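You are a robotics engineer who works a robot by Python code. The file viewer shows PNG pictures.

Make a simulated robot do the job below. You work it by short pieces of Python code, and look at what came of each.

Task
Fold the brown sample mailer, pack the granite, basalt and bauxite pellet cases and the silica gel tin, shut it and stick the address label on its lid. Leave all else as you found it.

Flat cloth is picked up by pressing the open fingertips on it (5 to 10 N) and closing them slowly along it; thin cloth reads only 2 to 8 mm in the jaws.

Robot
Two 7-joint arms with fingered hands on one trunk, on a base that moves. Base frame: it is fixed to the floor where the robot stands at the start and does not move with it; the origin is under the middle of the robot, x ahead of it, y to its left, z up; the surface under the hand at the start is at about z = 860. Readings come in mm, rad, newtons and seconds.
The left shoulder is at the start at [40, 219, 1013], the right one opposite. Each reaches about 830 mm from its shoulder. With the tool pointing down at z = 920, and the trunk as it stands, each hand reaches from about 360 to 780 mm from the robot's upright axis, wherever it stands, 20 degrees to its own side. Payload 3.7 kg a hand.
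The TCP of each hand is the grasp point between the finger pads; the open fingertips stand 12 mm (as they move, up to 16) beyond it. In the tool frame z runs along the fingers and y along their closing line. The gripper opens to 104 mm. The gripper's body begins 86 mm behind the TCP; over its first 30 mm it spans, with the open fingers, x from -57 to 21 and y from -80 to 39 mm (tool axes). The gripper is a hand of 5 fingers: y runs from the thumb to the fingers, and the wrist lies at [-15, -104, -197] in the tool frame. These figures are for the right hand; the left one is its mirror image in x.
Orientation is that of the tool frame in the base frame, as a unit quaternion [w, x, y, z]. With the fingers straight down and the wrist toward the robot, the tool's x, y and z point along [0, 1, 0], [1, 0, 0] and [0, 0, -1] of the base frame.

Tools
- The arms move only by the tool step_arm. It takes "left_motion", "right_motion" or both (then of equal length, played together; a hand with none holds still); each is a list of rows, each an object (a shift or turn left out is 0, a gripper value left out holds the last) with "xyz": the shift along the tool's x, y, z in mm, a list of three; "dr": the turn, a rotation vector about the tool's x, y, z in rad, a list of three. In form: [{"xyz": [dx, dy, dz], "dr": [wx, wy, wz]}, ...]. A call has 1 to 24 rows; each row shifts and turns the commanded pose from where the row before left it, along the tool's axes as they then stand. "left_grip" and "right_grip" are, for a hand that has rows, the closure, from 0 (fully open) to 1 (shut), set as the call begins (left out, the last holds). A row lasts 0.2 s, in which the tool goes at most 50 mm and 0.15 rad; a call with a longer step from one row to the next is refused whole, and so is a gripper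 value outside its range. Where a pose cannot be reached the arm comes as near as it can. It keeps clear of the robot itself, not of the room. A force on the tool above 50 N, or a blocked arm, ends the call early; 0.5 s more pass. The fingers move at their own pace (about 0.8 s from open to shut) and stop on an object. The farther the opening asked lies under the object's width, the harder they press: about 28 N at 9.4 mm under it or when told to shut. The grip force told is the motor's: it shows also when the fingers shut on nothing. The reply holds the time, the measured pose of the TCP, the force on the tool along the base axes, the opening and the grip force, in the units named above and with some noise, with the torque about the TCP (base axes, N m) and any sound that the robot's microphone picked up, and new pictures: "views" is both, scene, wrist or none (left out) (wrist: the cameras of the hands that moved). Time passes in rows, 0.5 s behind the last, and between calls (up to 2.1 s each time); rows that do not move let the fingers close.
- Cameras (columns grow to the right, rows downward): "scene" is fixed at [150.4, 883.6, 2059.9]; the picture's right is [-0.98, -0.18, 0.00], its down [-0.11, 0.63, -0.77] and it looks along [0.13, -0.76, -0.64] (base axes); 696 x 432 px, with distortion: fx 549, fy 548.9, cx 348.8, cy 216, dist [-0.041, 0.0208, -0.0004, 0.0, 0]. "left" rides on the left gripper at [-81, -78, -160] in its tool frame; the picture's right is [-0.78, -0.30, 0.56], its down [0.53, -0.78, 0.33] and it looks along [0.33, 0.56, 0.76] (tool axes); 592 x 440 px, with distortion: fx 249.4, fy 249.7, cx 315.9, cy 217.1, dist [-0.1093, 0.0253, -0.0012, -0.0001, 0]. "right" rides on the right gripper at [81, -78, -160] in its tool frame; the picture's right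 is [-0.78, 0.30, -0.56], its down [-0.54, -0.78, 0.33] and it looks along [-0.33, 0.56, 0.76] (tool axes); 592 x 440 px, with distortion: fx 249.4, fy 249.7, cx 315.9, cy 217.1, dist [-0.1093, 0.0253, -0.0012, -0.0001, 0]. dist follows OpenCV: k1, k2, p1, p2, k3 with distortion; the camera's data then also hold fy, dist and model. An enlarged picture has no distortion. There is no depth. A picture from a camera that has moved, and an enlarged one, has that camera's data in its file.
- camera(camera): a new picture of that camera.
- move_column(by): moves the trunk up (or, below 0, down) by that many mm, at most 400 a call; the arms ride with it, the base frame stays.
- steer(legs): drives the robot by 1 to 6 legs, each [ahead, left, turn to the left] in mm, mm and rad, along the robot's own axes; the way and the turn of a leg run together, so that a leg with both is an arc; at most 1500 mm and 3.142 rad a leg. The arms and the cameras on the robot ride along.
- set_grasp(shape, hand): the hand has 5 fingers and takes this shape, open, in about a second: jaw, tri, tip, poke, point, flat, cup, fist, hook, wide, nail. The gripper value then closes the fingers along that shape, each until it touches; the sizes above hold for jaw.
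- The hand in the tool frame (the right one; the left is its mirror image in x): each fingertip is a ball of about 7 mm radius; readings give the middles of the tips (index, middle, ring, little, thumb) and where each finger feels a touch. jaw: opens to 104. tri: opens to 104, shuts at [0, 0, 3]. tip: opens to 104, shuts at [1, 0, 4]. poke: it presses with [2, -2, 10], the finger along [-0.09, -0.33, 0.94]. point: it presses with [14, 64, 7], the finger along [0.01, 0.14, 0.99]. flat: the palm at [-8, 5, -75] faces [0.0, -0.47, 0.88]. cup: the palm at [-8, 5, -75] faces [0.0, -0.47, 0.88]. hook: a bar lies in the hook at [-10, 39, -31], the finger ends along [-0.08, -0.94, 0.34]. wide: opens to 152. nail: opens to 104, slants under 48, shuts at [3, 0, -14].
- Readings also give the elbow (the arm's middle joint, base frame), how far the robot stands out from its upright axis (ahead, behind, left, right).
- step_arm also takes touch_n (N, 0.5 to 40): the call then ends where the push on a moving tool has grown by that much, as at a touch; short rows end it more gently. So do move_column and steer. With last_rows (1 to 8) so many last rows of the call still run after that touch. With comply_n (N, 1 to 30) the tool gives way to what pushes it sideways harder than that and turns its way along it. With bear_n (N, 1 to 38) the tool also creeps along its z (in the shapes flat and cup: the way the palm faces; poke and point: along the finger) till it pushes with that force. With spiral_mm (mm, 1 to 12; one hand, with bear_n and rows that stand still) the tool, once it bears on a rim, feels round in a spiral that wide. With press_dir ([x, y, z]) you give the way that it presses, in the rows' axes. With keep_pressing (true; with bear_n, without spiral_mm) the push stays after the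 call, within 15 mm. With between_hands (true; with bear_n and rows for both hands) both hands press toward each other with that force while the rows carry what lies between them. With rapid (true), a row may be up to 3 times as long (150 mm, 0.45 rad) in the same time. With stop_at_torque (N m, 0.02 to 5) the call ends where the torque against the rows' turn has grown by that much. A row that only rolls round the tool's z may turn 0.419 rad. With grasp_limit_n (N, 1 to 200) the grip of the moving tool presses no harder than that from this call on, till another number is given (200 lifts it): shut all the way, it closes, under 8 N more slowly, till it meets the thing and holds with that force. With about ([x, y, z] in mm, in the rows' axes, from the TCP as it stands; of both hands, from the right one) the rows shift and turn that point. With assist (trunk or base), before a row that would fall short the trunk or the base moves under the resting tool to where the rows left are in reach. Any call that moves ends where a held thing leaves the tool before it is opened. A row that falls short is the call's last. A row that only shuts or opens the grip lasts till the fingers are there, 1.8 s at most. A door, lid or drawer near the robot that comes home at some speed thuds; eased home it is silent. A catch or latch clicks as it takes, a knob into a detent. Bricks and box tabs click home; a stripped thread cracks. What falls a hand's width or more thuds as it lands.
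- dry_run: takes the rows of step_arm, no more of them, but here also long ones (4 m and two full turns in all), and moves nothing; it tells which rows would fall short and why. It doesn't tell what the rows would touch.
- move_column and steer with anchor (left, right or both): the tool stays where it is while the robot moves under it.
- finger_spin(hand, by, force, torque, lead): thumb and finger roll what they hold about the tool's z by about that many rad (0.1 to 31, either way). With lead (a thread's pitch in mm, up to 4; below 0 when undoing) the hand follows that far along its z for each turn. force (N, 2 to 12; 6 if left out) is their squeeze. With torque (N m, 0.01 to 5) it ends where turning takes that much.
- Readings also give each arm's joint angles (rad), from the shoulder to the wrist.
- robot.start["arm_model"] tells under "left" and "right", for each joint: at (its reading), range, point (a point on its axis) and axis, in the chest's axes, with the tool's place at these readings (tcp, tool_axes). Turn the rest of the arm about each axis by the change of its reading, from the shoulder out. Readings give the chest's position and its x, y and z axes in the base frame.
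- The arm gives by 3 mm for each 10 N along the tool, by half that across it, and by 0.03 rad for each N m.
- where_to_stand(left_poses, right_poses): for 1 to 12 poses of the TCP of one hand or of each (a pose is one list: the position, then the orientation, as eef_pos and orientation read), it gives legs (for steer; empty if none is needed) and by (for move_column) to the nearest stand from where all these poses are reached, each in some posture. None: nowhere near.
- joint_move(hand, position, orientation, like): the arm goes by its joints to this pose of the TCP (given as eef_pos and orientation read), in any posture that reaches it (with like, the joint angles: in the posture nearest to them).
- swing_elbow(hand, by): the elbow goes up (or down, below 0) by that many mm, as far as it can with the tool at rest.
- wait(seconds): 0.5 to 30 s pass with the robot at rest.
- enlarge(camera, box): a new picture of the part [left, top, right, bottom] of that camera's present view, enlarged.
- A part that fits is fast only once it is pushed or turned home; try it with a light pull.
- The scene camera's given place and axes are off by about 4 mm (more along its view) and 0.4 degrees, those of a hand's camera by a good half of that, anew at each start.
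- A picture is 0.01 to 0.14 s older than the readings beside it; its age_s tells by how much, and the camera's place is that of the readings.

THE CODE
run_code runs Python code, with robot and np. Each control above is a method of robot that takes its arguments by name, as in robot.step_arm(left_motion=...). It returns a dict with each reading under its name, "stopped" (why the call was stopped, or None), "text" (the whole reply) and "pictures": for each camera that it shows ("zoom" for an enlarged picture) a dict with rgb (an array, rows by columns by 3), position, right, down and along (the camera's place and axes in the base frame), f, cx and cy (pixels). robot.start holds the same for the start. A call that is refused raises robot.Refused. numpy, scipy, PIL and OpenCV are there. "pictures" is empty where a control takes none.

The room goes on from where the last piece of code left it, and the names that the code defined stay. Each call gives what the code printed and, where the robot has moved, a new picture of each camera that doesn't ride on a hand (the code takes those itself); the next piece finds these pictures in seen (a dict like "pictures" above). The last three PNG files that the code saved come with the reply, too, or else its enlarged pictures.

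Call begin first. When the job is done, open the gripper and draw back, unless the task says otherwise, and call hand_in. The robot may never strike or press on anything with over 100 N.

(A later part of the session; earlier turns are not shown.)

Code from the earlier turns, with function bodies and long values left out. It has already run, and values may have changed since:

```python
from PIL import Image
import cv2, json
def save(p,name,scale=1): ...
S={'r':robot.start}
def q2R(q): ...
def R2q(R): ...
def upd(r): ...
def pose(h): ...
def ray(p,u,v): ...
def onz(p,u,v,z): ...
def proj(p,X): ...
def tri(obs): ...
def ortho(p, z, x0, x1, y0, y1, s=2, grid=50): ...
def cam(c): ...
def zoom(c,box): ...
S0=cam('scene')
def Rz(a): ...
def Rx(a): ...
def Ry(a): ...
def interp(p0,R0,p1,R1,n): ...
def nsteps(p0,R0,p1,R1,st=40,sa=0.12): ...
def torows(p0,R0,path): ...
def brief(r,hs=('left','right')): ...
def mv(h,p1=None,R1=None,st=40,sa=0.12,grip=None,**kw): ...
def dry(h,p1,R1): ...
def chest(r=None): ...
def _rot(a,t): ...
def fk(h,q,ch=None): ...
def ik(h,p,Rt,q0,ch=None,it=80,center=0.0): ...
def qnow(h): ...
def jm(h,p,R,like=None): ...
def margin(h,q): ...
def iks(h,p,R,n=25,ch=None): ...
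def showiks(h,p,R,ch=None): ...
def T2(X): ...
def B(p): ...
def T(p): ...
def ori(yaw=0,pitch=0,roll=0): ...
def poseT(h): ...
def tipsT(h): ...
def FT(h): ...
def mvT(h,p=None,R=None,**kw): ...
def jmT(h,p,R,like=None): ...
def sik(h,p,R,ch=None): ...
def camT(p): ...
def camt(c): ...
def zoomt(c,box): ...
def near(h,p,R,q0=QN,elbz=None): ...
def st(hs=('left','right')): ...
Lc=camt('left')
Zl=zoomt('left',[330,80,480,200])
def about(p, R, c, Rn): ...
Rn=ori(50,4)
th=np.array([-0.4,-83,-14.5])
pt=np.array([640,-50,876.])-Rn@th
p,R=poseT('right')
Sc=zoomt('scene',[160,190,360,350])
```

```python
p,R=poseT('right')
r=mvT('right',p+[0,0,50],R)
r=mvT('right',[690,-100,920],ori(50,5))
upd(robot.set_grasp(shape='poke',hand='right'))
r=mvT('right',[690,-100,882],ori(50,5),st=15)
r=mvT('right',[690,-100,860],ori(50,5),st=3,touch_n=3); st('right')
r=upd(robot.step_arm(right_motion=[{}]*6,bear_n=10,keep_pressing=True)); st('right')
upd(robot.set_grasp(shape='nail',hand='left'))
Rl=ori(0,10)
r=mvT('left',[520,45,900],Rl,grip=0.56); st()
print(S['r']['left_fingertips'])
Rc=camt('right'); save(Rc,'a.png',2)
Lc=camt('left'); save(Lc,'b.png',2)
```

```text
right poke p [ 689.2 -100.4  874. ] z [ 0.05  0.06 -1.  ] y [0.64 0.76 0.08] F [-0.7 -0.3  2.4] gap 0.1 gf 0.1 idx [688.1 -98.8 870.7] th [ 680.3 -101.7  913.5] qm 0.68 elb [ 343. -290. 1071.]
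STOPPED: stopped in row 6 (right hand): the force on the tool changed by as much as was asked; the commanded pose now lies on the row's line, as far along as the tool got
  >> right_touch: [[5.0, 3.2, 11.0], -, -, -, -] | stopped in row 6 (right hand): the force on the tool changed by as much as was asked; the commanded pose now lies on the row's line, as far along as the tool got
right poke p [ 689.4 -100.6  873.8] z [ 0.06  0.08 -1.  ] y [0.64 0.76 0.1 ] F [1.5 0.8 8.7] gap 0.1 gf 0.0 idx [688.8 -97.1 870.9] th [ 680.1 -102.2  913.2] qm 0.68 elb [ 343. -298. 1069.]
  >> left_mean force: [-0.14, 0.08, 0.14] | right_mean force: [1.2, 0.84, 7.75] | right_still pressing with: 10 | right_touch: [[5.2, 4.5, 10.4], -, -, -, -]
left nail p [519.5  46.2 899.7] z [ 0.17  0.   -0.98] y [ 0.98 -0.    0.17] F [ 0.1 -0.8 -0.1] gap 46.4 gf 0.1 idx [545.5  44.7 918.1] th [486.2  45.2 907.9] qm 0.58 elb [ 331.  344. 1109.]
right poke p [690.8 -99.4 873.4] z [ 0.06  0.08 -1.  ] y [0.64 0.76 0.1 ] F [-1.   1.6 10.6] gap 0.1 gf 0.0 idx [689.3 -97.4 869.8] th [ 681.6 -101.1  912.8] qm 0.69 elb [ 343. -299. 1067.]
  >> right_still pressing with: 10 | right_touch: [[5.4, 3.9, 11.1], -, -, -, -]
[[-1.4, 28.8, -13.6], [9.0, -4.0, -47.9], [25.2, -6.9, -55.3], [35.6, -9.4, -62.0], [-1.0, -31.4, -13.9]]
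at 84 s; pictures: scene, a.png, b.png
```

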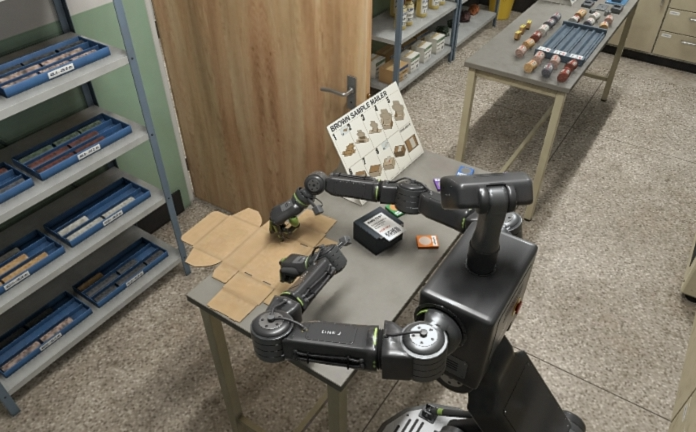

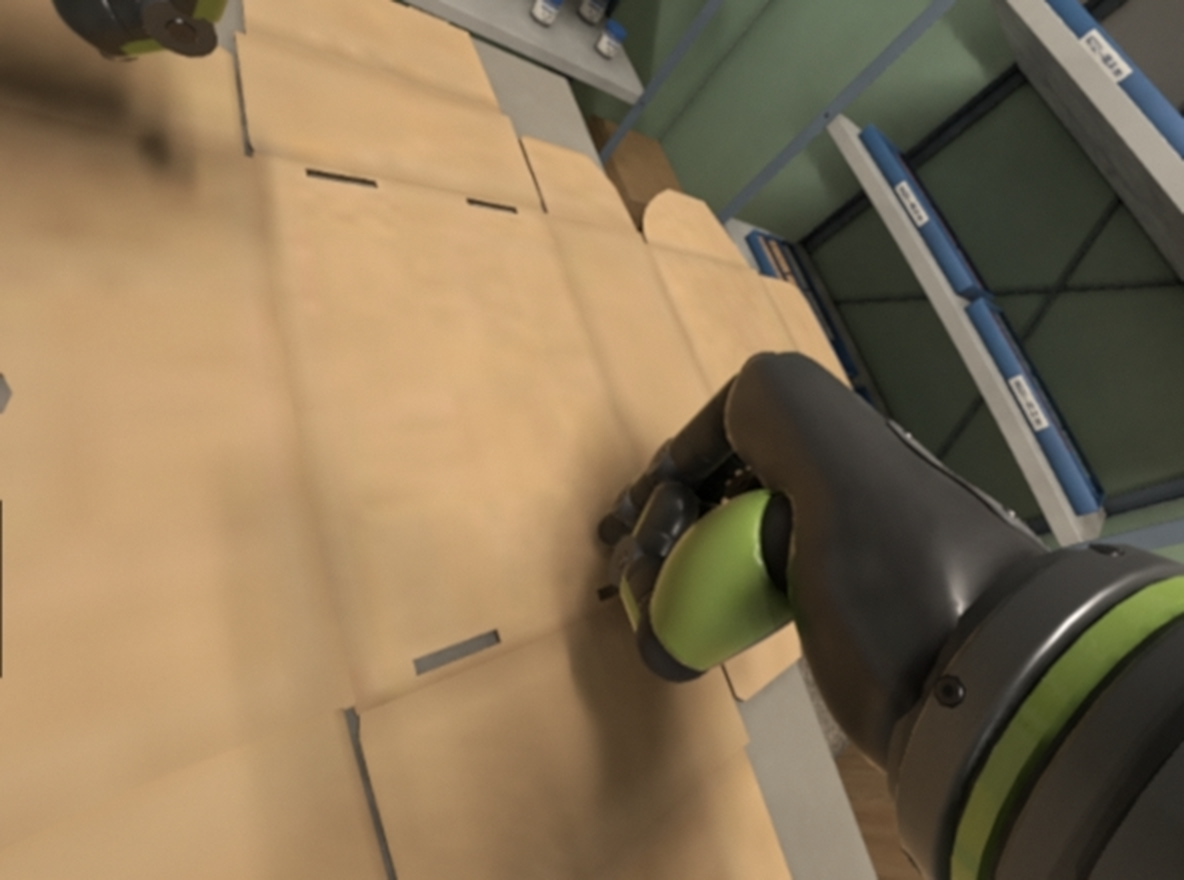

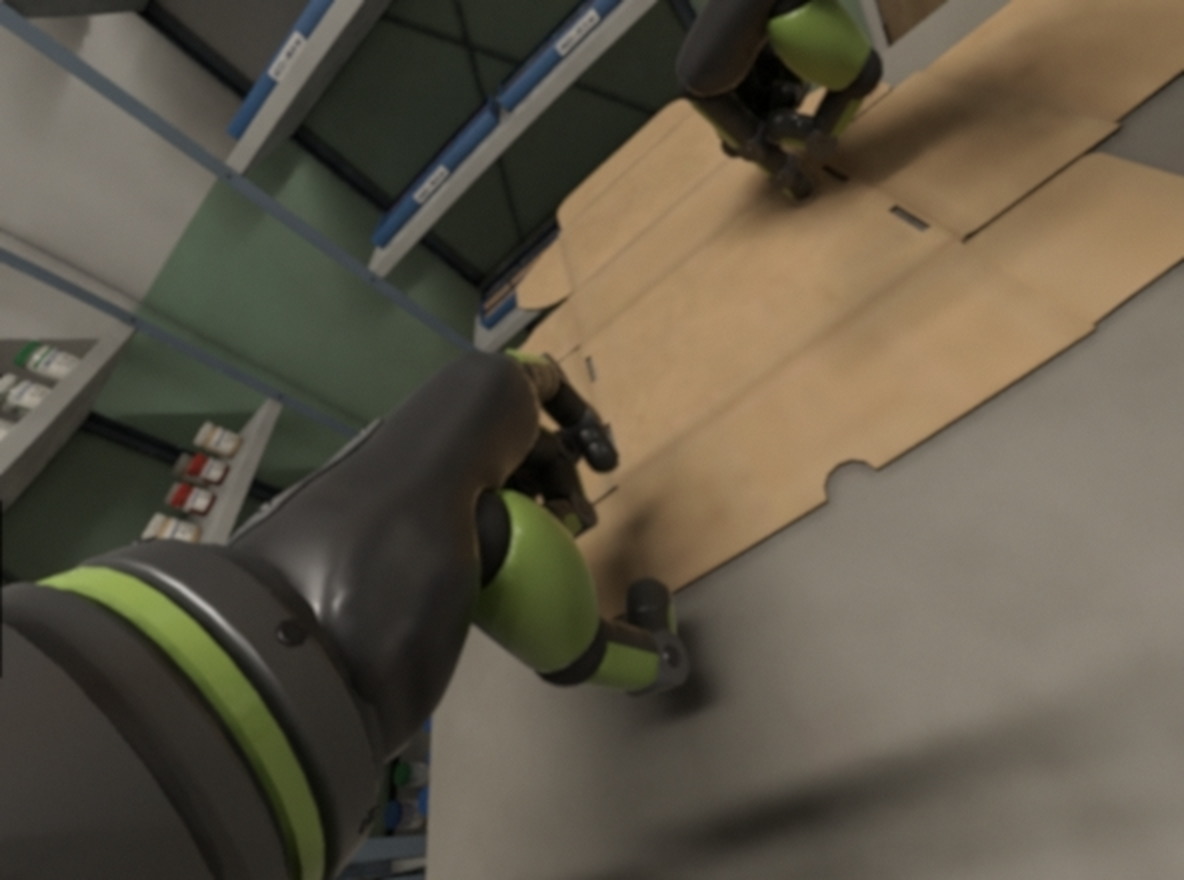

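```python
def onplane(p,u,v,n,c):
    o,w=ray(p,u,v); n=np.array(n,float); return o+w*((np.array(c)-o)@n)/(w@n)
print('knuckle',onplane(Lc,672/2,655/2,[0,1,0],[0,38,0]),'tip',onplane(Lc,648/2,598/2,[0,1,0],[0,45,0]))
for uv in [(680,590),(824,503),(877,469),(1094,331)]: print(onz(Lc,uv[0]/2,uv[1]/2,862).round(1))
r=mvT('left',[526,45,872],Rl,st=15)
r=mvT('left',[526,45,850],Rl,st=2,touch_n=2); st('left')
Z=zoomt('left',[280,250,380,350]); save(Z,'a.png',1.6)
```

```text
knuckle [465.726  38.    912.091] tip [488.93   45.    906.259]
[508.8  54.9 862. ]
[512.1 -15.3 862. ]
[513.4 -38.6 862. ]
[ 516.4 -124.5  862. ]
left nail p [525.1  43.7 859. ] z [ 0.17 -0.01 -0.98] y [ 0.98 -0.    0.17] F [ 0.4 -0.4  0.4] gap 45.9 gf 0.0 idx [551.2  42.4 877.4] th [492.1  43.4 869.2] qm 0.64 elb [ 326.  343. 1084.]
STOPPED: stopped in row 9 (left hand): the force on the tool changed by as much as was asked; the commanded pose now lies on the row's line, as far along as the tool got
  >> left_touch: [-, -, -, -, [3.3, -35.0, -7.2]] | right_still pressing with: 10 | right_touch: [[5.2, 4.3, 10.6], -, -, -, -] | stopped in row 9 (left hand): the force on the tool changed by as much as was asked; the commanded pose now lies on the row's line, as far along as the tool got
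at 88 s; pictures: scene, a.png
```

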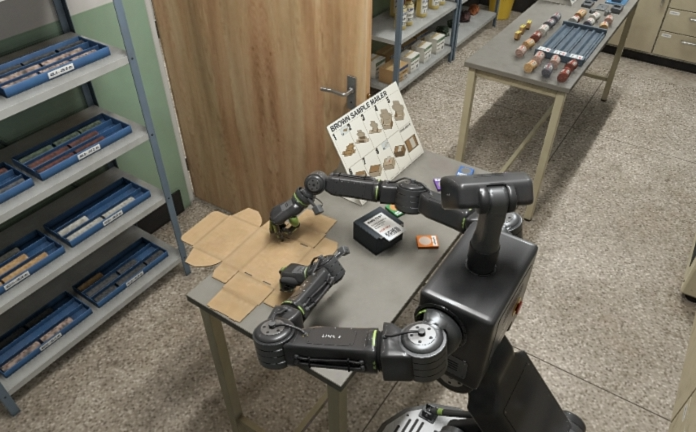

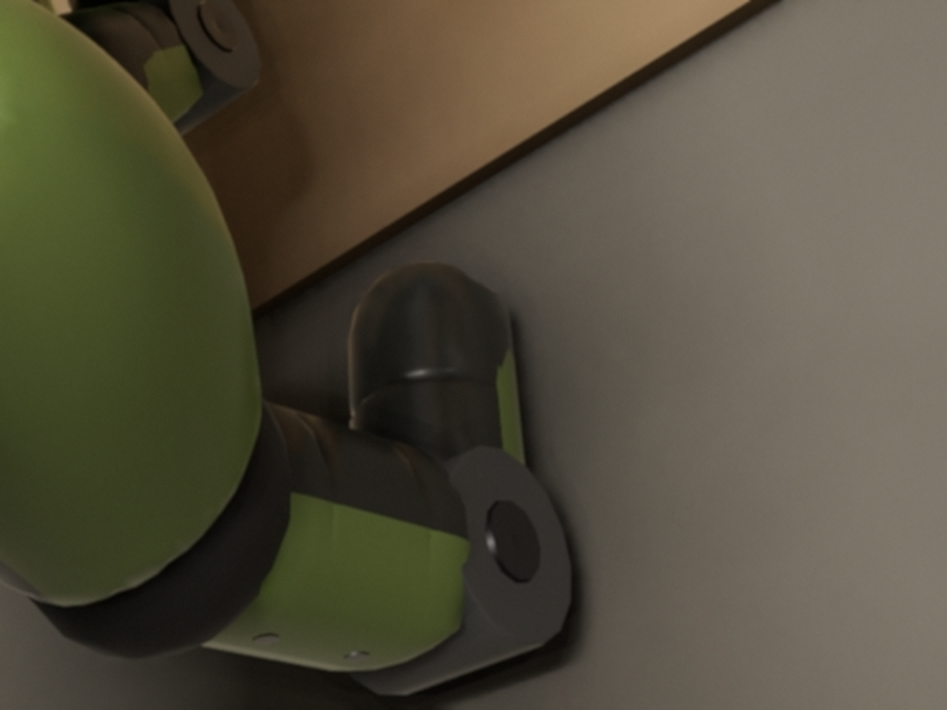

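```python
Rl=ori(0,4)
thn=np.array([-1.0,-31.4,-13.9])
pt=np.array([495,45,874.])-Rl@thn
r=mvT('left',pt,Rl,st=5)
r=mvT('left',pt+[0,0,-12],Rl,st=1.5,touch_n=2); st('left')
r=upd(robot.step_arm(left_motion=[{}]*5,bear_n=2.5)); st('left')
ims=[]
for k in range(4):
    p,R=poseT('left')
    r=mvT('left',p+[4,0,0],R,st=1,bear_n=2.5); st('left'); print(FT('right').round(1))
    ims.append(zoomt('left',[270,210,390,330])['rgb'])
    if abs(FT('left')[0])>5: break
while len(ims)<4: ims.append(ims[-1]*0)
Image.fromarray(np.vstack([np.hstack(ims[:2]),np.hstack(ims[2:])])).save('a.png')
```

```text
left nail p [527.1  46.8 855.3] z [ 0.07  0.   -1.  ] y [1.   0.   0.07] F [1.6 0.3 0.1] gap 45.9 gf 0.0 idx [554.8  45.5 870.9] th [495.2  46.2 868.8] qm 0.66 elb [ 329.  342. 1087.]
STOPPED: stopped in row 7 (left hand): the force on the tool changed by as much as was asked; the commanded pose now lies on the row's line, as far along as the tool got
  >> right_still pressing with: 10 | right_touch: [[5.6, -3.9, 9.2], -, -, -, -] | stopped in row 7 (left hand): the force on the tool changed by as much as was asked; the commanded pose now lies on the row's line, as far along as the tool got
left nail p [527.5  47.2 855.1] z [ 0.07  0.   -1.  ] y [1.   0.   0.07] F [-0.4 -0.7  2. ] gap 45.4 gf 0.1 idx [555.2  45.9 870.7] th [495.6  46.6 868.6] qm 0.66 elb [ 331.  343. 1086.]
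  >> left_mean force: [-0.44, -0.06, 2.16] | left_touch: [-, -, -, -, [2.0, -28.0, -5.4]] | right_mean force: [3.38, 0.75, 9.45] | right_still pressing with: 10 | right_touch: [[5.5, -3.9, 8.9], -, -, -, -]
left nail p [531.7  47.7 855.5] z [ 0.07  0.   -1.  ] y [1.   0.   0.07] F [0.2 0.4 1.7] gap 45.6 gf 0.0 idx [559.4  46.4 871.1] th [499.8  47.1 869. ] qm 0.67 elb [ 332.  343. 1087.]
  >> left_touch: [-, -, -, -, [1.8, -28.7, -6.9]] | right_still pressing with: 10 | right_touch: [[6.0, -2.7, 8.8], -, -, -, -]
[1.9 1.9 9.9]
left nail p [534.2  46.7 855.3] z [ 0.07 -0.   -1.  ] y [1.   0.   0.07] F [-0.4 -0.1  3.1] gap 45.9 gf 0.1 idx [561.9  45.5 871. ] th [502.3  46.1 868.8] qm 0.68 elb [ 332.  339. 1088.]
  >> left_touch: [-, -, -, -, [2.3, -26.9, -6.2]] | right_still pressing with: 10 | right_touch: [[5.3, -3.0, 9.1], -, -, -, -]
[ 1.4  0.6 10.6]
left nail p [538.8  47.4 856.5] z [ 0.07  0.   -1.  ] y [1.   0.   0.07] F [-2.8  1.4  1.8] gap 46.0 gf 0.2 idx [566.6  46.1 872.1] th [507.   46.7 870.1] qm 0.68 elb [ 329.  337. 1088.]
  >> left_touch: [-, -, -, -, [2.2, -26.2, -7.4]] | right_still pressing with: 10 | right_touch: [[6.1, -4.1, 7.8], -, -, -, -]
[4.4 1.1 8. ]
left nail p [542.6  46.7 855.4] z [ 0.07  0.   -1.  ] y [1.   0.   0.07] F [-5.2  1.4  2.3] gap 45.8 gf 0.1 idx [570.3  45.4 871. ] th [510.7  46.  869. ] qm 0.69 elb [ 329.  338. 1086.]
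  >> left_touch: [-, -, -, -, [0.5, -26.5, -8.2]] | right_still pressing with: 10 | right_touch: [[7.1, -6.6, 6.8], -, -, -, -]
[ 2.4  0.6 10. ]
at 97 s; pictures: scene, a.png
```

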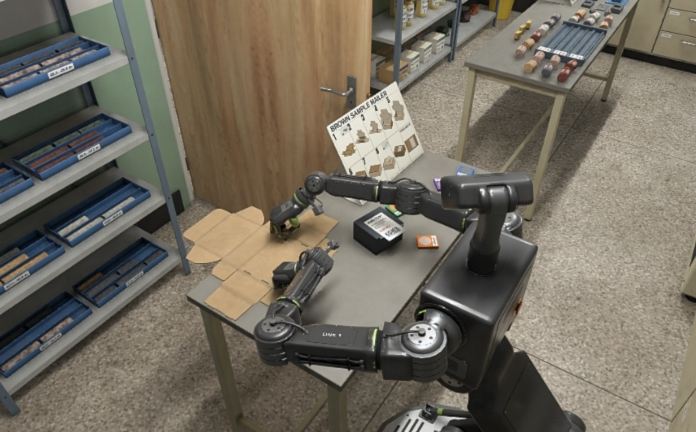

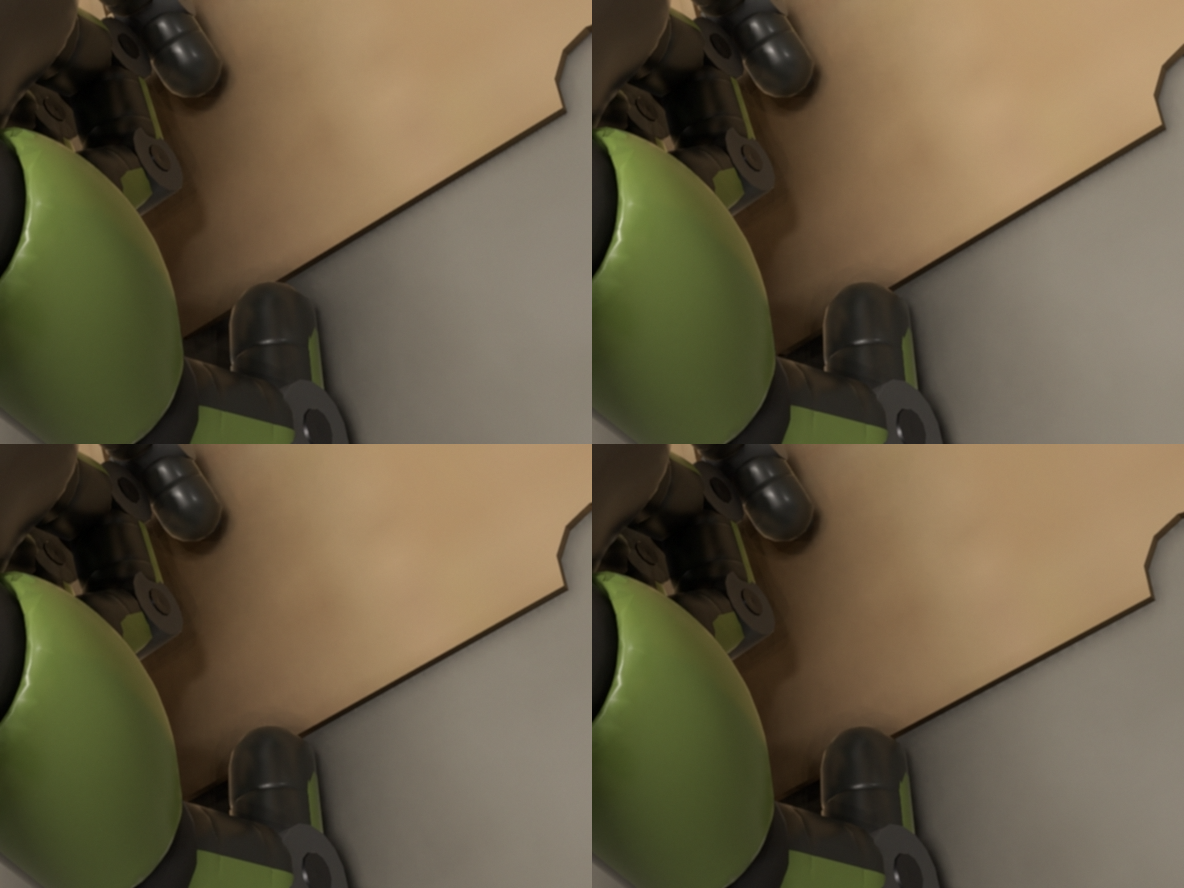

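```python
def runpath(h,path,grip=None,p0R0=None,**kw):
    p0,R0=p0R0 or poseT(h)
    rows=torows(p0,R0,path)
    if grip is not None: kw[h+'_grip']=grip
    for i in range(0,len(rows),24):
        r=upd(robot.step_arm(**{h+'_motion':rows[i:i+24]},**kw))
        if r['stopped']: break
    return r
def arc(p,R,c,axis,deg,n,turn=1.0,pt=None):
    # the point pt (default TCP) goes round the axis; the tool turns by the share turn
    axis=np.array(axis,float)/np.linalg.norm(axis); c=np.array(c,float); pt=p if pt is None else np.array(pt,float); loc=R.T@(pt-p); out=[]
    for i in range(1,n+1):
        Q=_rot(axis,np.radians(deg)*i/n); Rn=_rot(axis,np.radians(deg)*i/n*turn)@R
        out.append((c+Q@(pt-c)-Rn@loc,Rn))
    return out
p,R=poseT('left')
ptn=p+R@np.array([0.5,-26.5,-8.2]); print(ptn)
path=arc(p,R,[586,45,862],[0,1,0],8,8,turn=0,pt=ptn)
path=[(a+np.array([0.15*i,0,0]),b) for i,(a,b) in enumerate(path)]
r=runpath('left',path); st()
save(zoomt('left',[270,150,470,330]),'a.png',1.8)
```

```text
[515.55   47.074 861.686]
left nail p [546.2  46.6 864.6] z [ 0.07  0.   -1.  ] y [1.   0.   0.07] F [-0.1 -0.4 -0.1] gap 45.4 gf 0.1 idx [574.   45.3 880.2] th [514.9  45.7 876.9] qm 0.68 elb [ 333.  337. 1091.]
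right poke p [ 690.6 -101.7  869.8] z [ 0.06  0.07 -1.  ] y [0.64 0.76 0.09] F [-0.   0.1  9.4] gap 0.1 gf 0.0 idx [ 682.4 -104.8  869.4] th [ 681.5 -103.3  909.2] qm 0.68 elb [ 342. -294. 1064.]
  >> right_still pressing with: 10 | right_touch: [[6.5, -6.4, 7.4], -, -, -, -]
at 98 s; pictures: scene, a.png
```

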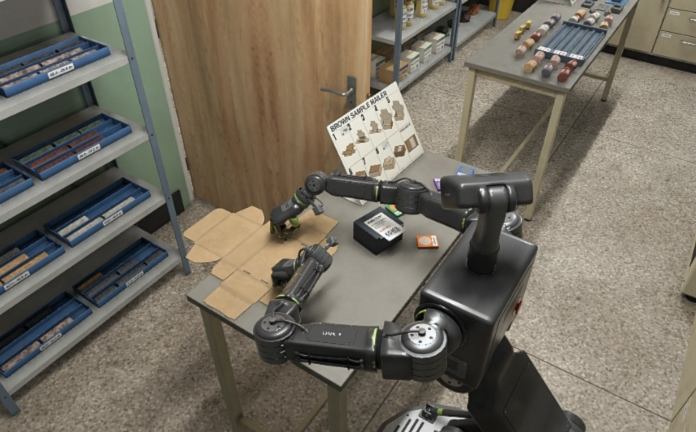

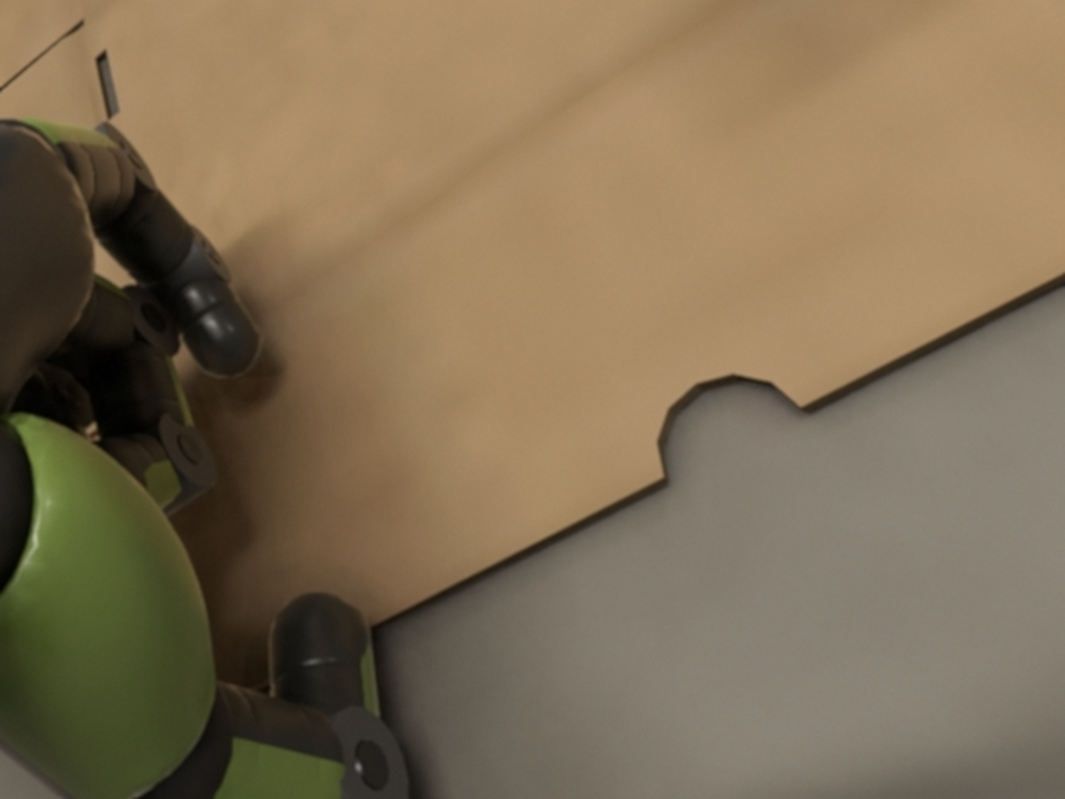

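```python
r=mvT('left',[500,60,930],None)
p,R=poseT('right'); r=mvT('right',p+[0,0,60],R)
r=mvT('left',[380,260,1000],ori(-30,10)); 
upd(robot.set_grasp(shape='jaw',hand='right'))
r=mvT('right',[640,-230,990],ori(0,0)); st()
# wire model: frame x=d (to the lid), y=e (left), z up, origin on the top face of the base
HW,HL,H=68.8,102,71
def tf(axis,c,deg):
    Q=_rot(np.array(axis,float),np.radians(deg)); c=np.array(c,float); return Q,c-Q@c
def comp(a,b): return a[0]@b[0],a[0]@b[1]+a[1]
DEF=dict(u=650,v=-28,z=862.5,yaw=0,F=0,K=0,lid=0,tuck=0,dL=0,dR=0,eFL=0,eFR=0,eKL=0,eKR=0,sL=0,sR=0,pL=0,pR=0,iL=0,iR=0,rx=0,ry=0)
def model(M):
    M={**DEF,**M}; G=(Rz(M['yaw'])@Rx(M['rx'])@Ry(M['ry']),np.array([M['u'],M['v'],M['z']],float)); P={}
    def add(n,t,pts):
        pts=np.array([[a,b,0] for a,b in pts],float); P[n]=pts@t[0].T+t[1]
    add('base',G,[(-HW,HL),(HW,HL),(HW,-HL),(-HW,-HL)])
    tF=comp(G,tf([0,1,0],[-HW,0,0],M['F'])); add('F',tF,[(-HW,101),(-HW-H,101),(-HW-H,11.5),(-HW-H+11,0),(-HW-H,-11.5),(-HW-H,-101),(-HW,-101)])
    tK=comp(G,tf([0,-1,0],[HW,0,0],M['K'])); add('K',tK,[(HW,101),(HW+H,101),(HW+H,-101),(HW,-101)])
    tL=comp(tK,tf([0,-1,0],[HW+H,0,0],M['lid'])); add('lid',tL,[(139.8,93),(268.3,93),(268.3,-93),(139.8,-93)])
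    tT=comp(tL,tf([0,-1,0],[268.3,0,0],M['tuck'])); add('tuck',tT,[(268.3,88),(315,88),(330,82),(335,66),(335,-66),(330,-82),(315,-88),(268.3,-88)])
    for s,n in ((1,'L'),(-1,'R')):
        t=comp(tF,tf([s,0,0],[0,s*101,0],M['eF'+n])); add('eF'+n,t,[(-72.5,s*101),(-73,s*162),(-122,s*162),(-136,s*137),(-136,s*101)])
        t=comp(tK,tf([s,0,0],[0,s*101,0],M['eK'+n])); add('eK'+n,t,[(72.5,s*101),(73,s*162),(122,s*162),(136,s*137),(136,s*101)])
        t=comp(tL,tf([s,0,0],[0,s*93,0],M['d'+n])); add('d'+n,t,[(142,s*93),(146,s*110),(166,s*136),(198,s*156),(241,s*156),(263,s*93)])
        t1=comp(G,tf([s,0,0],[0,s*HL,0],M['s'+n])); add('s'+n,t1,[(-68,s*HL),(-68,s*174),(68,s*174),(68,s*HL)])
        t2=comp(t1,tf([s,0,0],[0,s*174,0],M['p'+n])); add('p'+n,t2,[(-66,s*174),(-66,s*180),(66,s*180),(66,s*174)])
        t3=comp(t2,tf([s,0,0],[0,s*180,0],M['i'+n])); add('i'+n,t3,[(-60.5,s*180),(-60.5,s*254.5),(60.5,s*254.5),(60.5,s*180)])
        for k in (1,-1): add('slot%s%d'%(n,k),G,[(k*21.5,s*94.5),(k*21.5,s*98.6),(k*48.5,s*98.6),(k*48.5,s*94.5)])
    return P
def overlay(p,M,scale=1.5,only=None):
    im=cv2.resize(p['rgb'],None,fx=scale,fy=scale,interpolation=cv2.INTER_CUBIC)
    for n,pts in model(M).items():
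        if only and n not in only: continue
        q=np.vstack([pts,pts[:1]]); q=np.vstack([np.linspace(q[i],q[i+1],6) for i in range(len(q)-1)])
        uv=(proj(p,q)+0.5)*scale-0.5
        if (np.abs(uv)<5000).all(): cv2.polylines(im,[(uv*8).astype(np.int32)],False,(0,255,255),1,cv2.LINE_AA,3)
    return im
def sv(im,n): Image.fromarray(im).save(n)
Sc=zoomt('scene',[160,190,360,350])
sv(ortho(Sc,862,300,1000,-400,400,1.3),'a.png')
M=dict(u=651,v=-28,yaw=-1)
sv(overlay(Sc,M),'b.png')
```

```text
left nail p [378.2 260.8 999.8] z [ 0.15 -0.09 -0.98] y [ 0.85 -0.49  0.18] F [ 0.3  0.7 -0.8] gap 45.6 gf 0.0 idx [ 400.1  246.7 1018.2] th [ 349.8  276.3 1008.8] qm 0.12 elb [  51.  537. 1135.]
right jaw p [ 639.  -231.3  990.2] z [ 0.  0. -1.] y [ 1. -0.  0.] F [-0.4 -0.5  0.1] gap 104.0 gf 0.1 idx [ 698.2 -225.6  987. ] th [ 580.1 -231.   987.9] qm 0.77 elb [ 295. -408. 1141.]
at 107 s; pictures: scene, a.png, b.png
```

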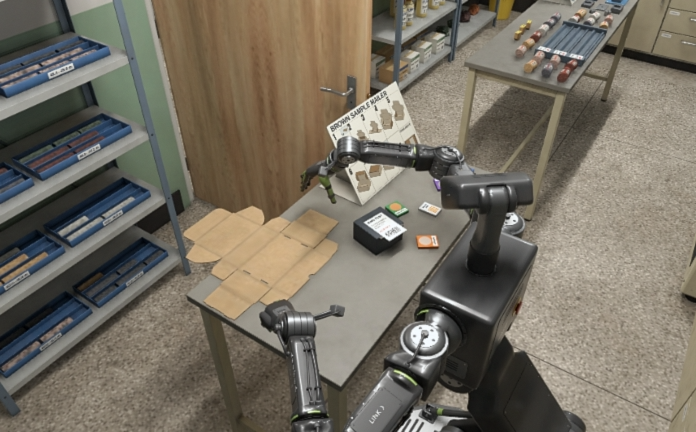

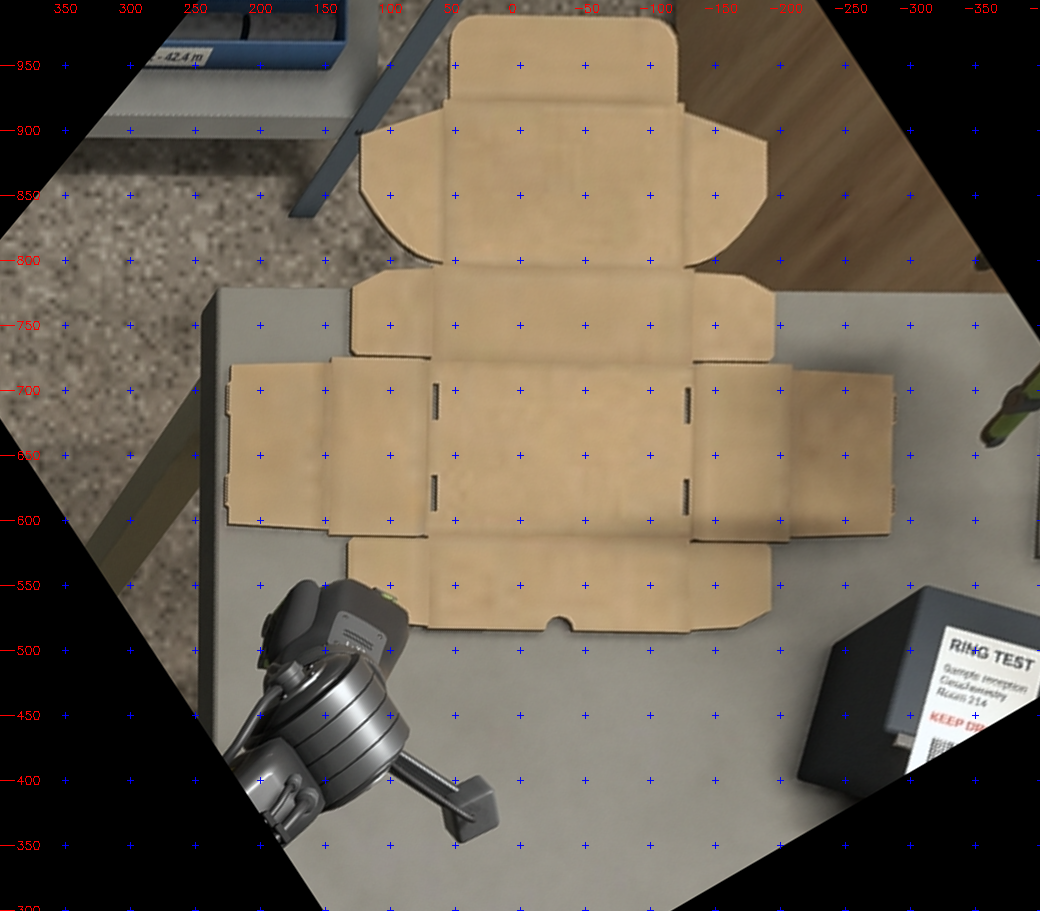

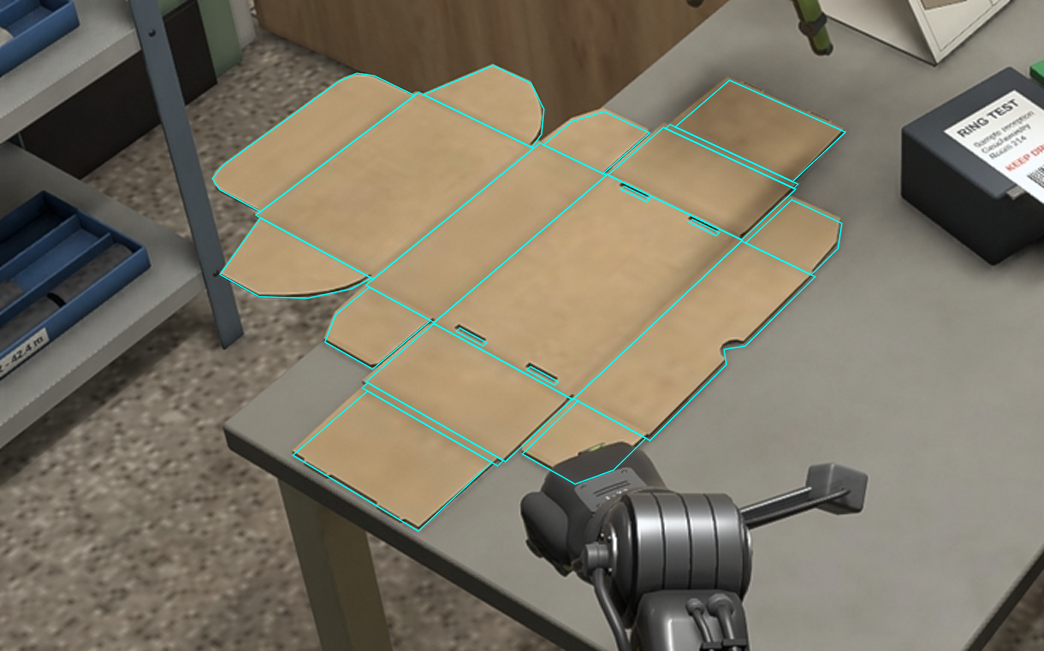

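```python
upd(robot.set_grasp(shape='wide',hand='right'))
Rr=ori(-2,0.8,-8)
r=mvT('right',[653,-216,880],Rr); st('right'); print(tipsT('right').round(1))
r=mvT('right',[653,-216,848],Rr,st=2.5,touch_n=2); st('right'); print(tipsT('right').round(1))
r=upd(robot.step_arm(right_motion=[{}]*5,bear_n=3)); st('right')
Rc=camt('right'); sv(overlay(Rc,dict(u=653.5,v=-31,yaw=-0.7),2),'a.png')
```

```text
right wide p [ 654.7 -216.4  879.6] z [ 0.01 -0.14 -0.99] y [ 1.   -0.04  0.01] F [-0.4  1.6  0.8] gap 150.9 gf 0.1 idx [ 737.2 -211.8  893.8] th [ 570.4 -211.7  893.2] qm 0.87 elb [ 313. -378. 1094.]
[[ 737.2 -211.8  893.8]
 [ 737.4 -228.8  895.7]
 [ 737.  -244.8  901.1]
 [ 730.9 -259.5  924.8]
 [ 570.4 -211.7  893.2]]
right wide p [ 654.  -215.2  851.5] z [ 0.01 -0.14 -0.99] y [ 1.   -0.03  0.01] F [-0.8  0.9  1.2] gap 151.9 gf 0.1 idx [ 736.3 -210.3  865.6] th [ 570.4 -209.9  866.8] qm 0.91 elb [ 313. -373. 1087.]
STOPPED: stopped in row 13 (right hand): the force on the tool changed by as much as was asked; the commanded pose now lies on the row's line, as far along as the tool got
  >> right_touch: [-, -, -, -, [1.2, -84.0, -8.6]] | stopped in row 13 (right hand): the force on the tool changed by as much as was asked; the commanded pose now lies on the row's line, as far along as the tool got
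[[ 736.3 -210.3  865.6]
 [ 736.7 -227.4  867.5]
 [ 736.3 -243.4  872.9]
 [ 730.3 -258.2  896.5]
 [ 570.4 -209.9  866.8]]
right wide p [ 652.4 -214.8  852.5] z [ 0.01 -0.14 -0.99] y [ 1.   -0.03  0.01] F [0.3 0.6 2.2] gap 152.0 gf 0.1 idx [ 734.7 -209.8  866.5] th [ 568.7 -210.1  865.9] qm 0.91 elb [ 313. -373. 1087.]
  >> left_mean force: [-0.01, 0.19, 0.05] | right_mean force: [0.28, -0.17, 2.49] | right_touch: [[6.5, 82.5, -8.0], [-7.5, 88.0, -5.8], -, -, [1.2, -84.5, -9.2]]
at 114 s; pictures: scene, a.png
```

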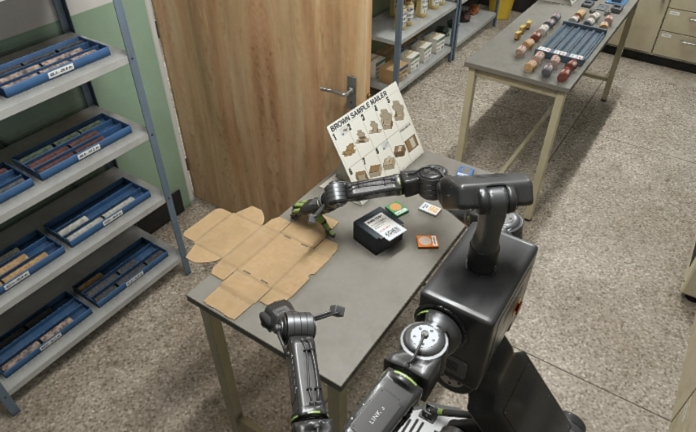

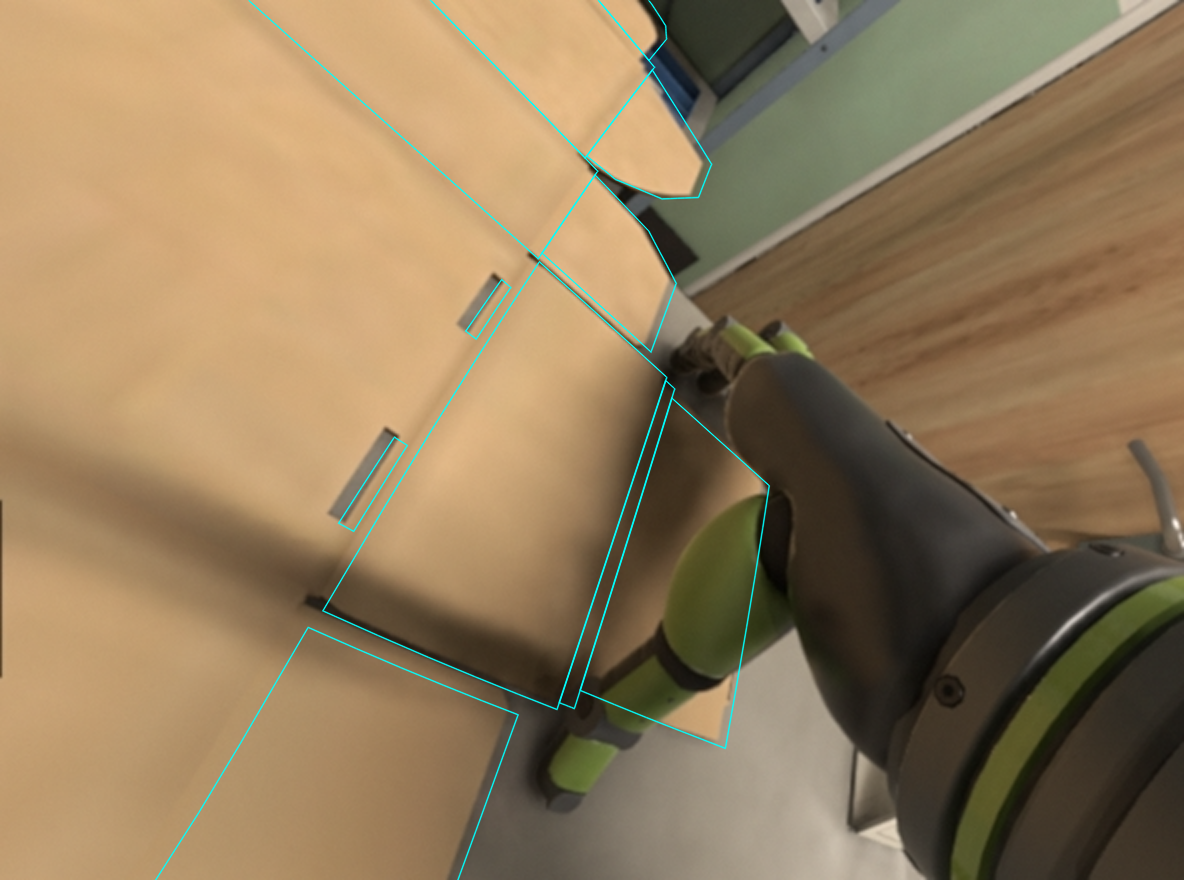

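```python
p,R=poseT('right')
r=mvT('right',p+[0,70,0],R,st=6,bear_n=2); st('right')
Sc=zoomt('scene',[130,190,360,370])
sv(ortho(Sc,862,300,1000,-350,450,1.3),'a.png')
```

```text
right wide p [ 651.7 -144.9  851.9] z [ 0.01 -0.14 -0.99] y [ 1.   -0.03  0.01] F [ 0.6 -2.6  3.1] gap 151.3 gf 0.1 idx [ 735.1 -139.7  865.8] th [ 567.1 -139.2  866. ] qm 0.83 elb [ 332. -329. 1078.]
  >> right_touch: [[9.6, 83.3, -10.4], -, -, -, [1.3, -83.7, -7.9]]
at 117 s; pictures: scene, a.png
```

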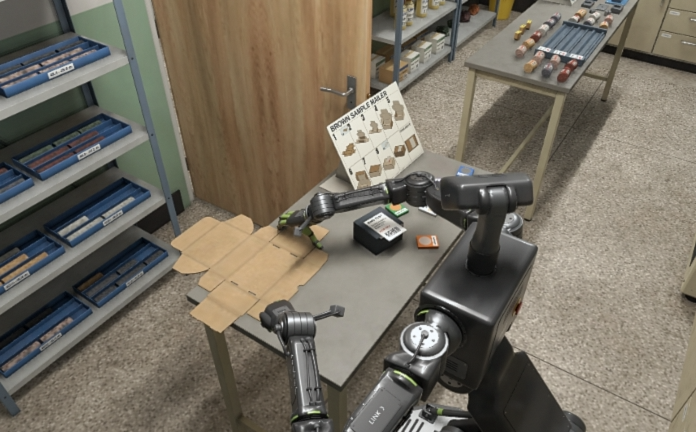

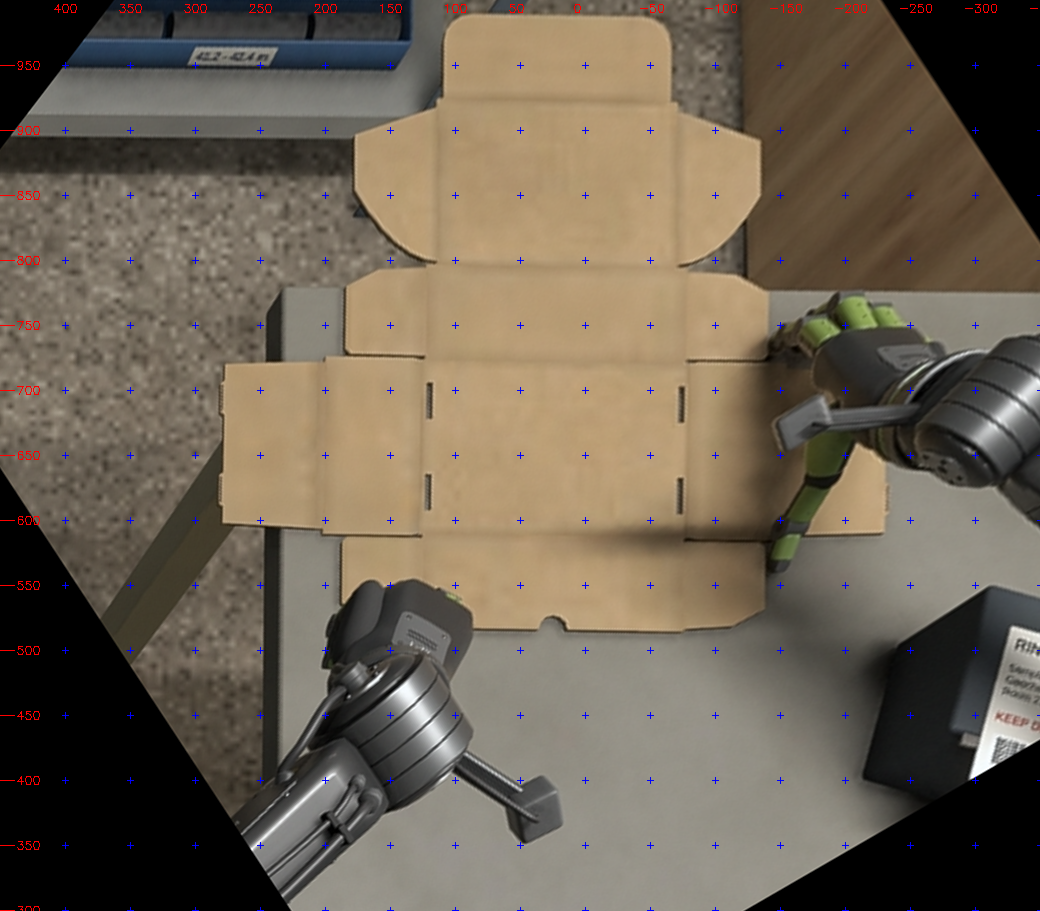

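```python
print('shelf post',T(onz(S0,187,273,0)))
p,R=poseT('right')
r=mvT('right',p+[0,146,0],R,st=7,bear_n=2); st('right')
Sc=zoomt('scene',[110,200,350,400])
sv(ortho(Sc,862,300,1000,-250,550,1.3),'a.png')
```

```text
shelf post [1596.336 -337.535    0.   ]
right wide p [653.2   1.4 852. ] z [ 0.01 -0.14 -0.99] y [ 1.   -0.03  0.01] F [ 0.5 -2.1  3.4] gap 152.0 gf 0.0 idx [736.2   6.9 867.6] th [569.3   6.3 866.9] qm 0.42 elb [ 352. -206. 1072.]
  >> right_touch: [[9.4, 82.0, -9.7], [-7.2, 86.4, -6.3], -, -, [1.5, -83.6, -10.1]]
at 122 s; pictures: scene, a.png
```

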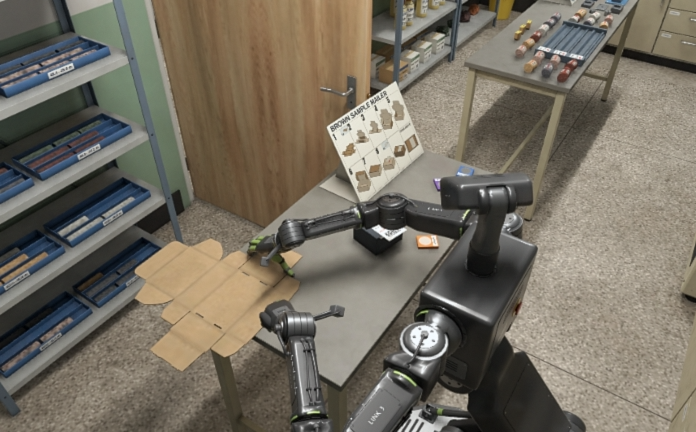

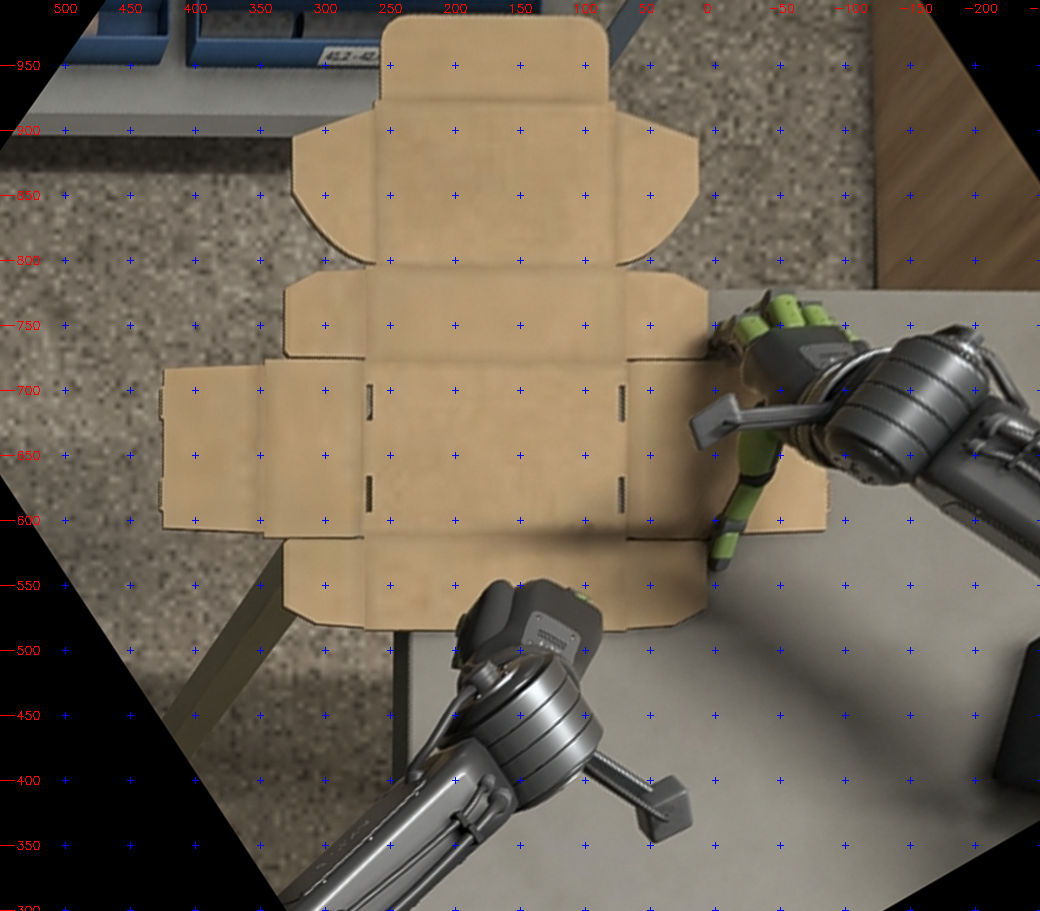

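```python
p,R=poseT('right')
r=mvT('right',p+[0,-8,0],R,st=8); r=mvT('right',p+[-30,-8,90],ori(20,5))
upd(robot.set_grasp(shape='jaw',hand='right'))
r=mvT('left',[440,250,1000],ori(-20,15)); st()
r=upd(robot.steer(legs=[[0,0,float(np.radians(12))]])); st(); print(r['robot x, y, heading'],T(r['chest position']))
near('right',[688,105,875],ori(50,10),qnow('right'))
near('left',[540,253,850],ori(0,25),qnow('left'))
near('left',[650,253,915],ori(0,25),qnow('left'))
print(qnow('left'))
```

```text
left nail p [ 441.3  250.  1000.3] z [ 0.25 -0.09 -0.97] y [ 0.91 -0.33  0.26] F [-0.6 -0.3  0. ] gap 45.6 gf 0.1 idx [ 463.6  240.3 1020.9] th [ 410.   260.6 1006.4] qm 0.19 elb [ 103.  532. 1132.]
right jaw p [621.3  -7.5 938.7] z [ 0.09  0.02 -1.  ] y [0.94 0.34 0.09] F [-0.2 -0.2  0.3] gap 95.2 gf 0.0 idx [674.3  18.  941. ] th [566.5 -28.  932.2] qm 0.73 elb [ 342. -304. 1100.]
left nail p [ 377.8  337.  1001. ] z [ 0.26 -0.04 -0.97] y [ 0.96 -0.14  0.26] F [ 0.2 -0.1  0.6] gap 45.6 gf 0.2 idx [ 401.6  332.3 1021.7] th [ 345.   340.9 1007.1] qm 0.19 elb [  -6.  540. 1128.]
right jaw p [608.7 123.2 939.1] z [ 0.08  0.03 -1.  ] y [0.84 0.53 0.09] F [0.7 0.5 0.8] gap 95.2 gf 0.1 idx [655.2 159.1 941.3] th [559.4  91.5 932.7] qm 0.73 elb [ 399. -224. 1099.]
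[-2.9, 1.1, -0.188] [   1.431    3.769 1132.8  ]
right [ 1.329  0.29  -1.347  0.912  1.368 -0.726 -0.096] err 0.0 0.000 m 0.69 elb [ 396. -208. 1064.]
left [ 1.123  0.782 -1.485  1.854  0.153 -0.898  1.331] err 0.0 0.000 m 0.66 elb [ 162.  478. 1029.]
left [ 1.319  0.554 -1.445  1.432  0.475 -0.775  1.064] err 0.0 0.000 m 0.96 elb [ 229.  432. 1064.]
[ 1.491  1.426 -1.358  2.321  1.112 -0.92   0.707]
at 128 s; pictures: scene
```

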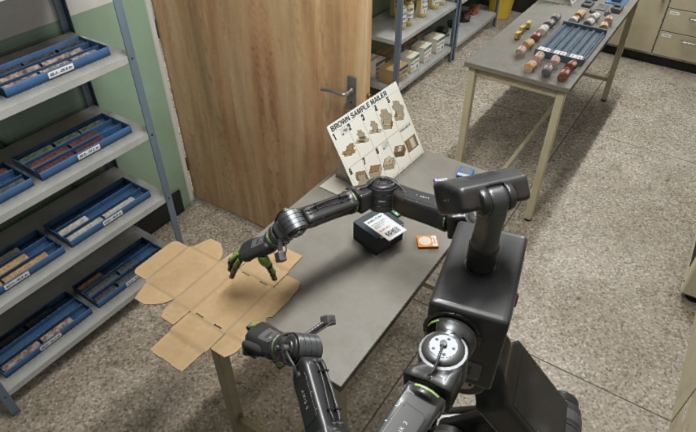

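```python
def hold(h,p,R,n=8,above=12):
    r=mvT(h,np.array(p)+[0,0,above],R,st=25)
    r=mvT(h,np.array(p)+[0,0,-8],R,st=2.5,touch_n=2.5)
    r=upd(robot.step_arm(**{h+'_motion':[{}]*7},bear_n=n,keep_pressing=True)); st(h); return r
r=mvT('right',[688,105,920],ori(50,5),grip=1.0)
hold('right',[688,105,874],ori(50,5),9)
def tipto(h,i,X,R):   # TCP position that puts fingertip i at X
    return np.array(X,float)-R@np.array(S['r'][h+'_fingertips'][i])
Rl=ori(0,27)
r=mvT('left',tipto('left',4,[495,256,890],Rl),Rl); st('left')
r=mvT('left',tipto('left',4,[495,256,849],Rl),Rl,st=6,touch_n=3); st('left')
M=dict(u=654.5,v=168.5,yaw=0)
sv(overlay(camt('left'),M,2),'a.png')
```

```text
right jaw p [689.3 106.9 874.4] z [ 0.05  0.07 -1.  ] y [0.63 0.77 0.09] F [-1.5 -2.5  7.9] gap 0.0 gf 27.6 idx [685.5 112.  870.2] th [688.8 104.7 873.4] qm 0.59 elb [ 395. -181. 1066.]
  >> left_mean force: [-0.09, 0.11, 0.0] | right_mean force: [-1.82, -0.83, 5.87] | right_still pressing with: 9
left nail p [529.1 258.3 890.7] z [ 0.45 -0.   -0.89] y [0.89 0.   0.45] F [ 0.6  1.  -0.6] gap 45.6 gf 0.1 idx [548.6 257.  915.9] th [495.5 257.5 889.9] qm 0.55 elb [ 145.  486. 1044.]
  >> right_still pressing with: 9
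left nail p [527.6 255.1 851. ] z [ 0.45 -0.   -0.89] y [0.89 0.   0.45] F [-0.1 -0.3  0.3] gap 45.6 gf 0.1 idx [547.1 253.7 876.1] th [494.  254.2 850.3] qm 0.61 elb [ 145.  477. 1020.]
  >> right_still pressing with: 9
at 140 s; pictures: scene, a.png
```

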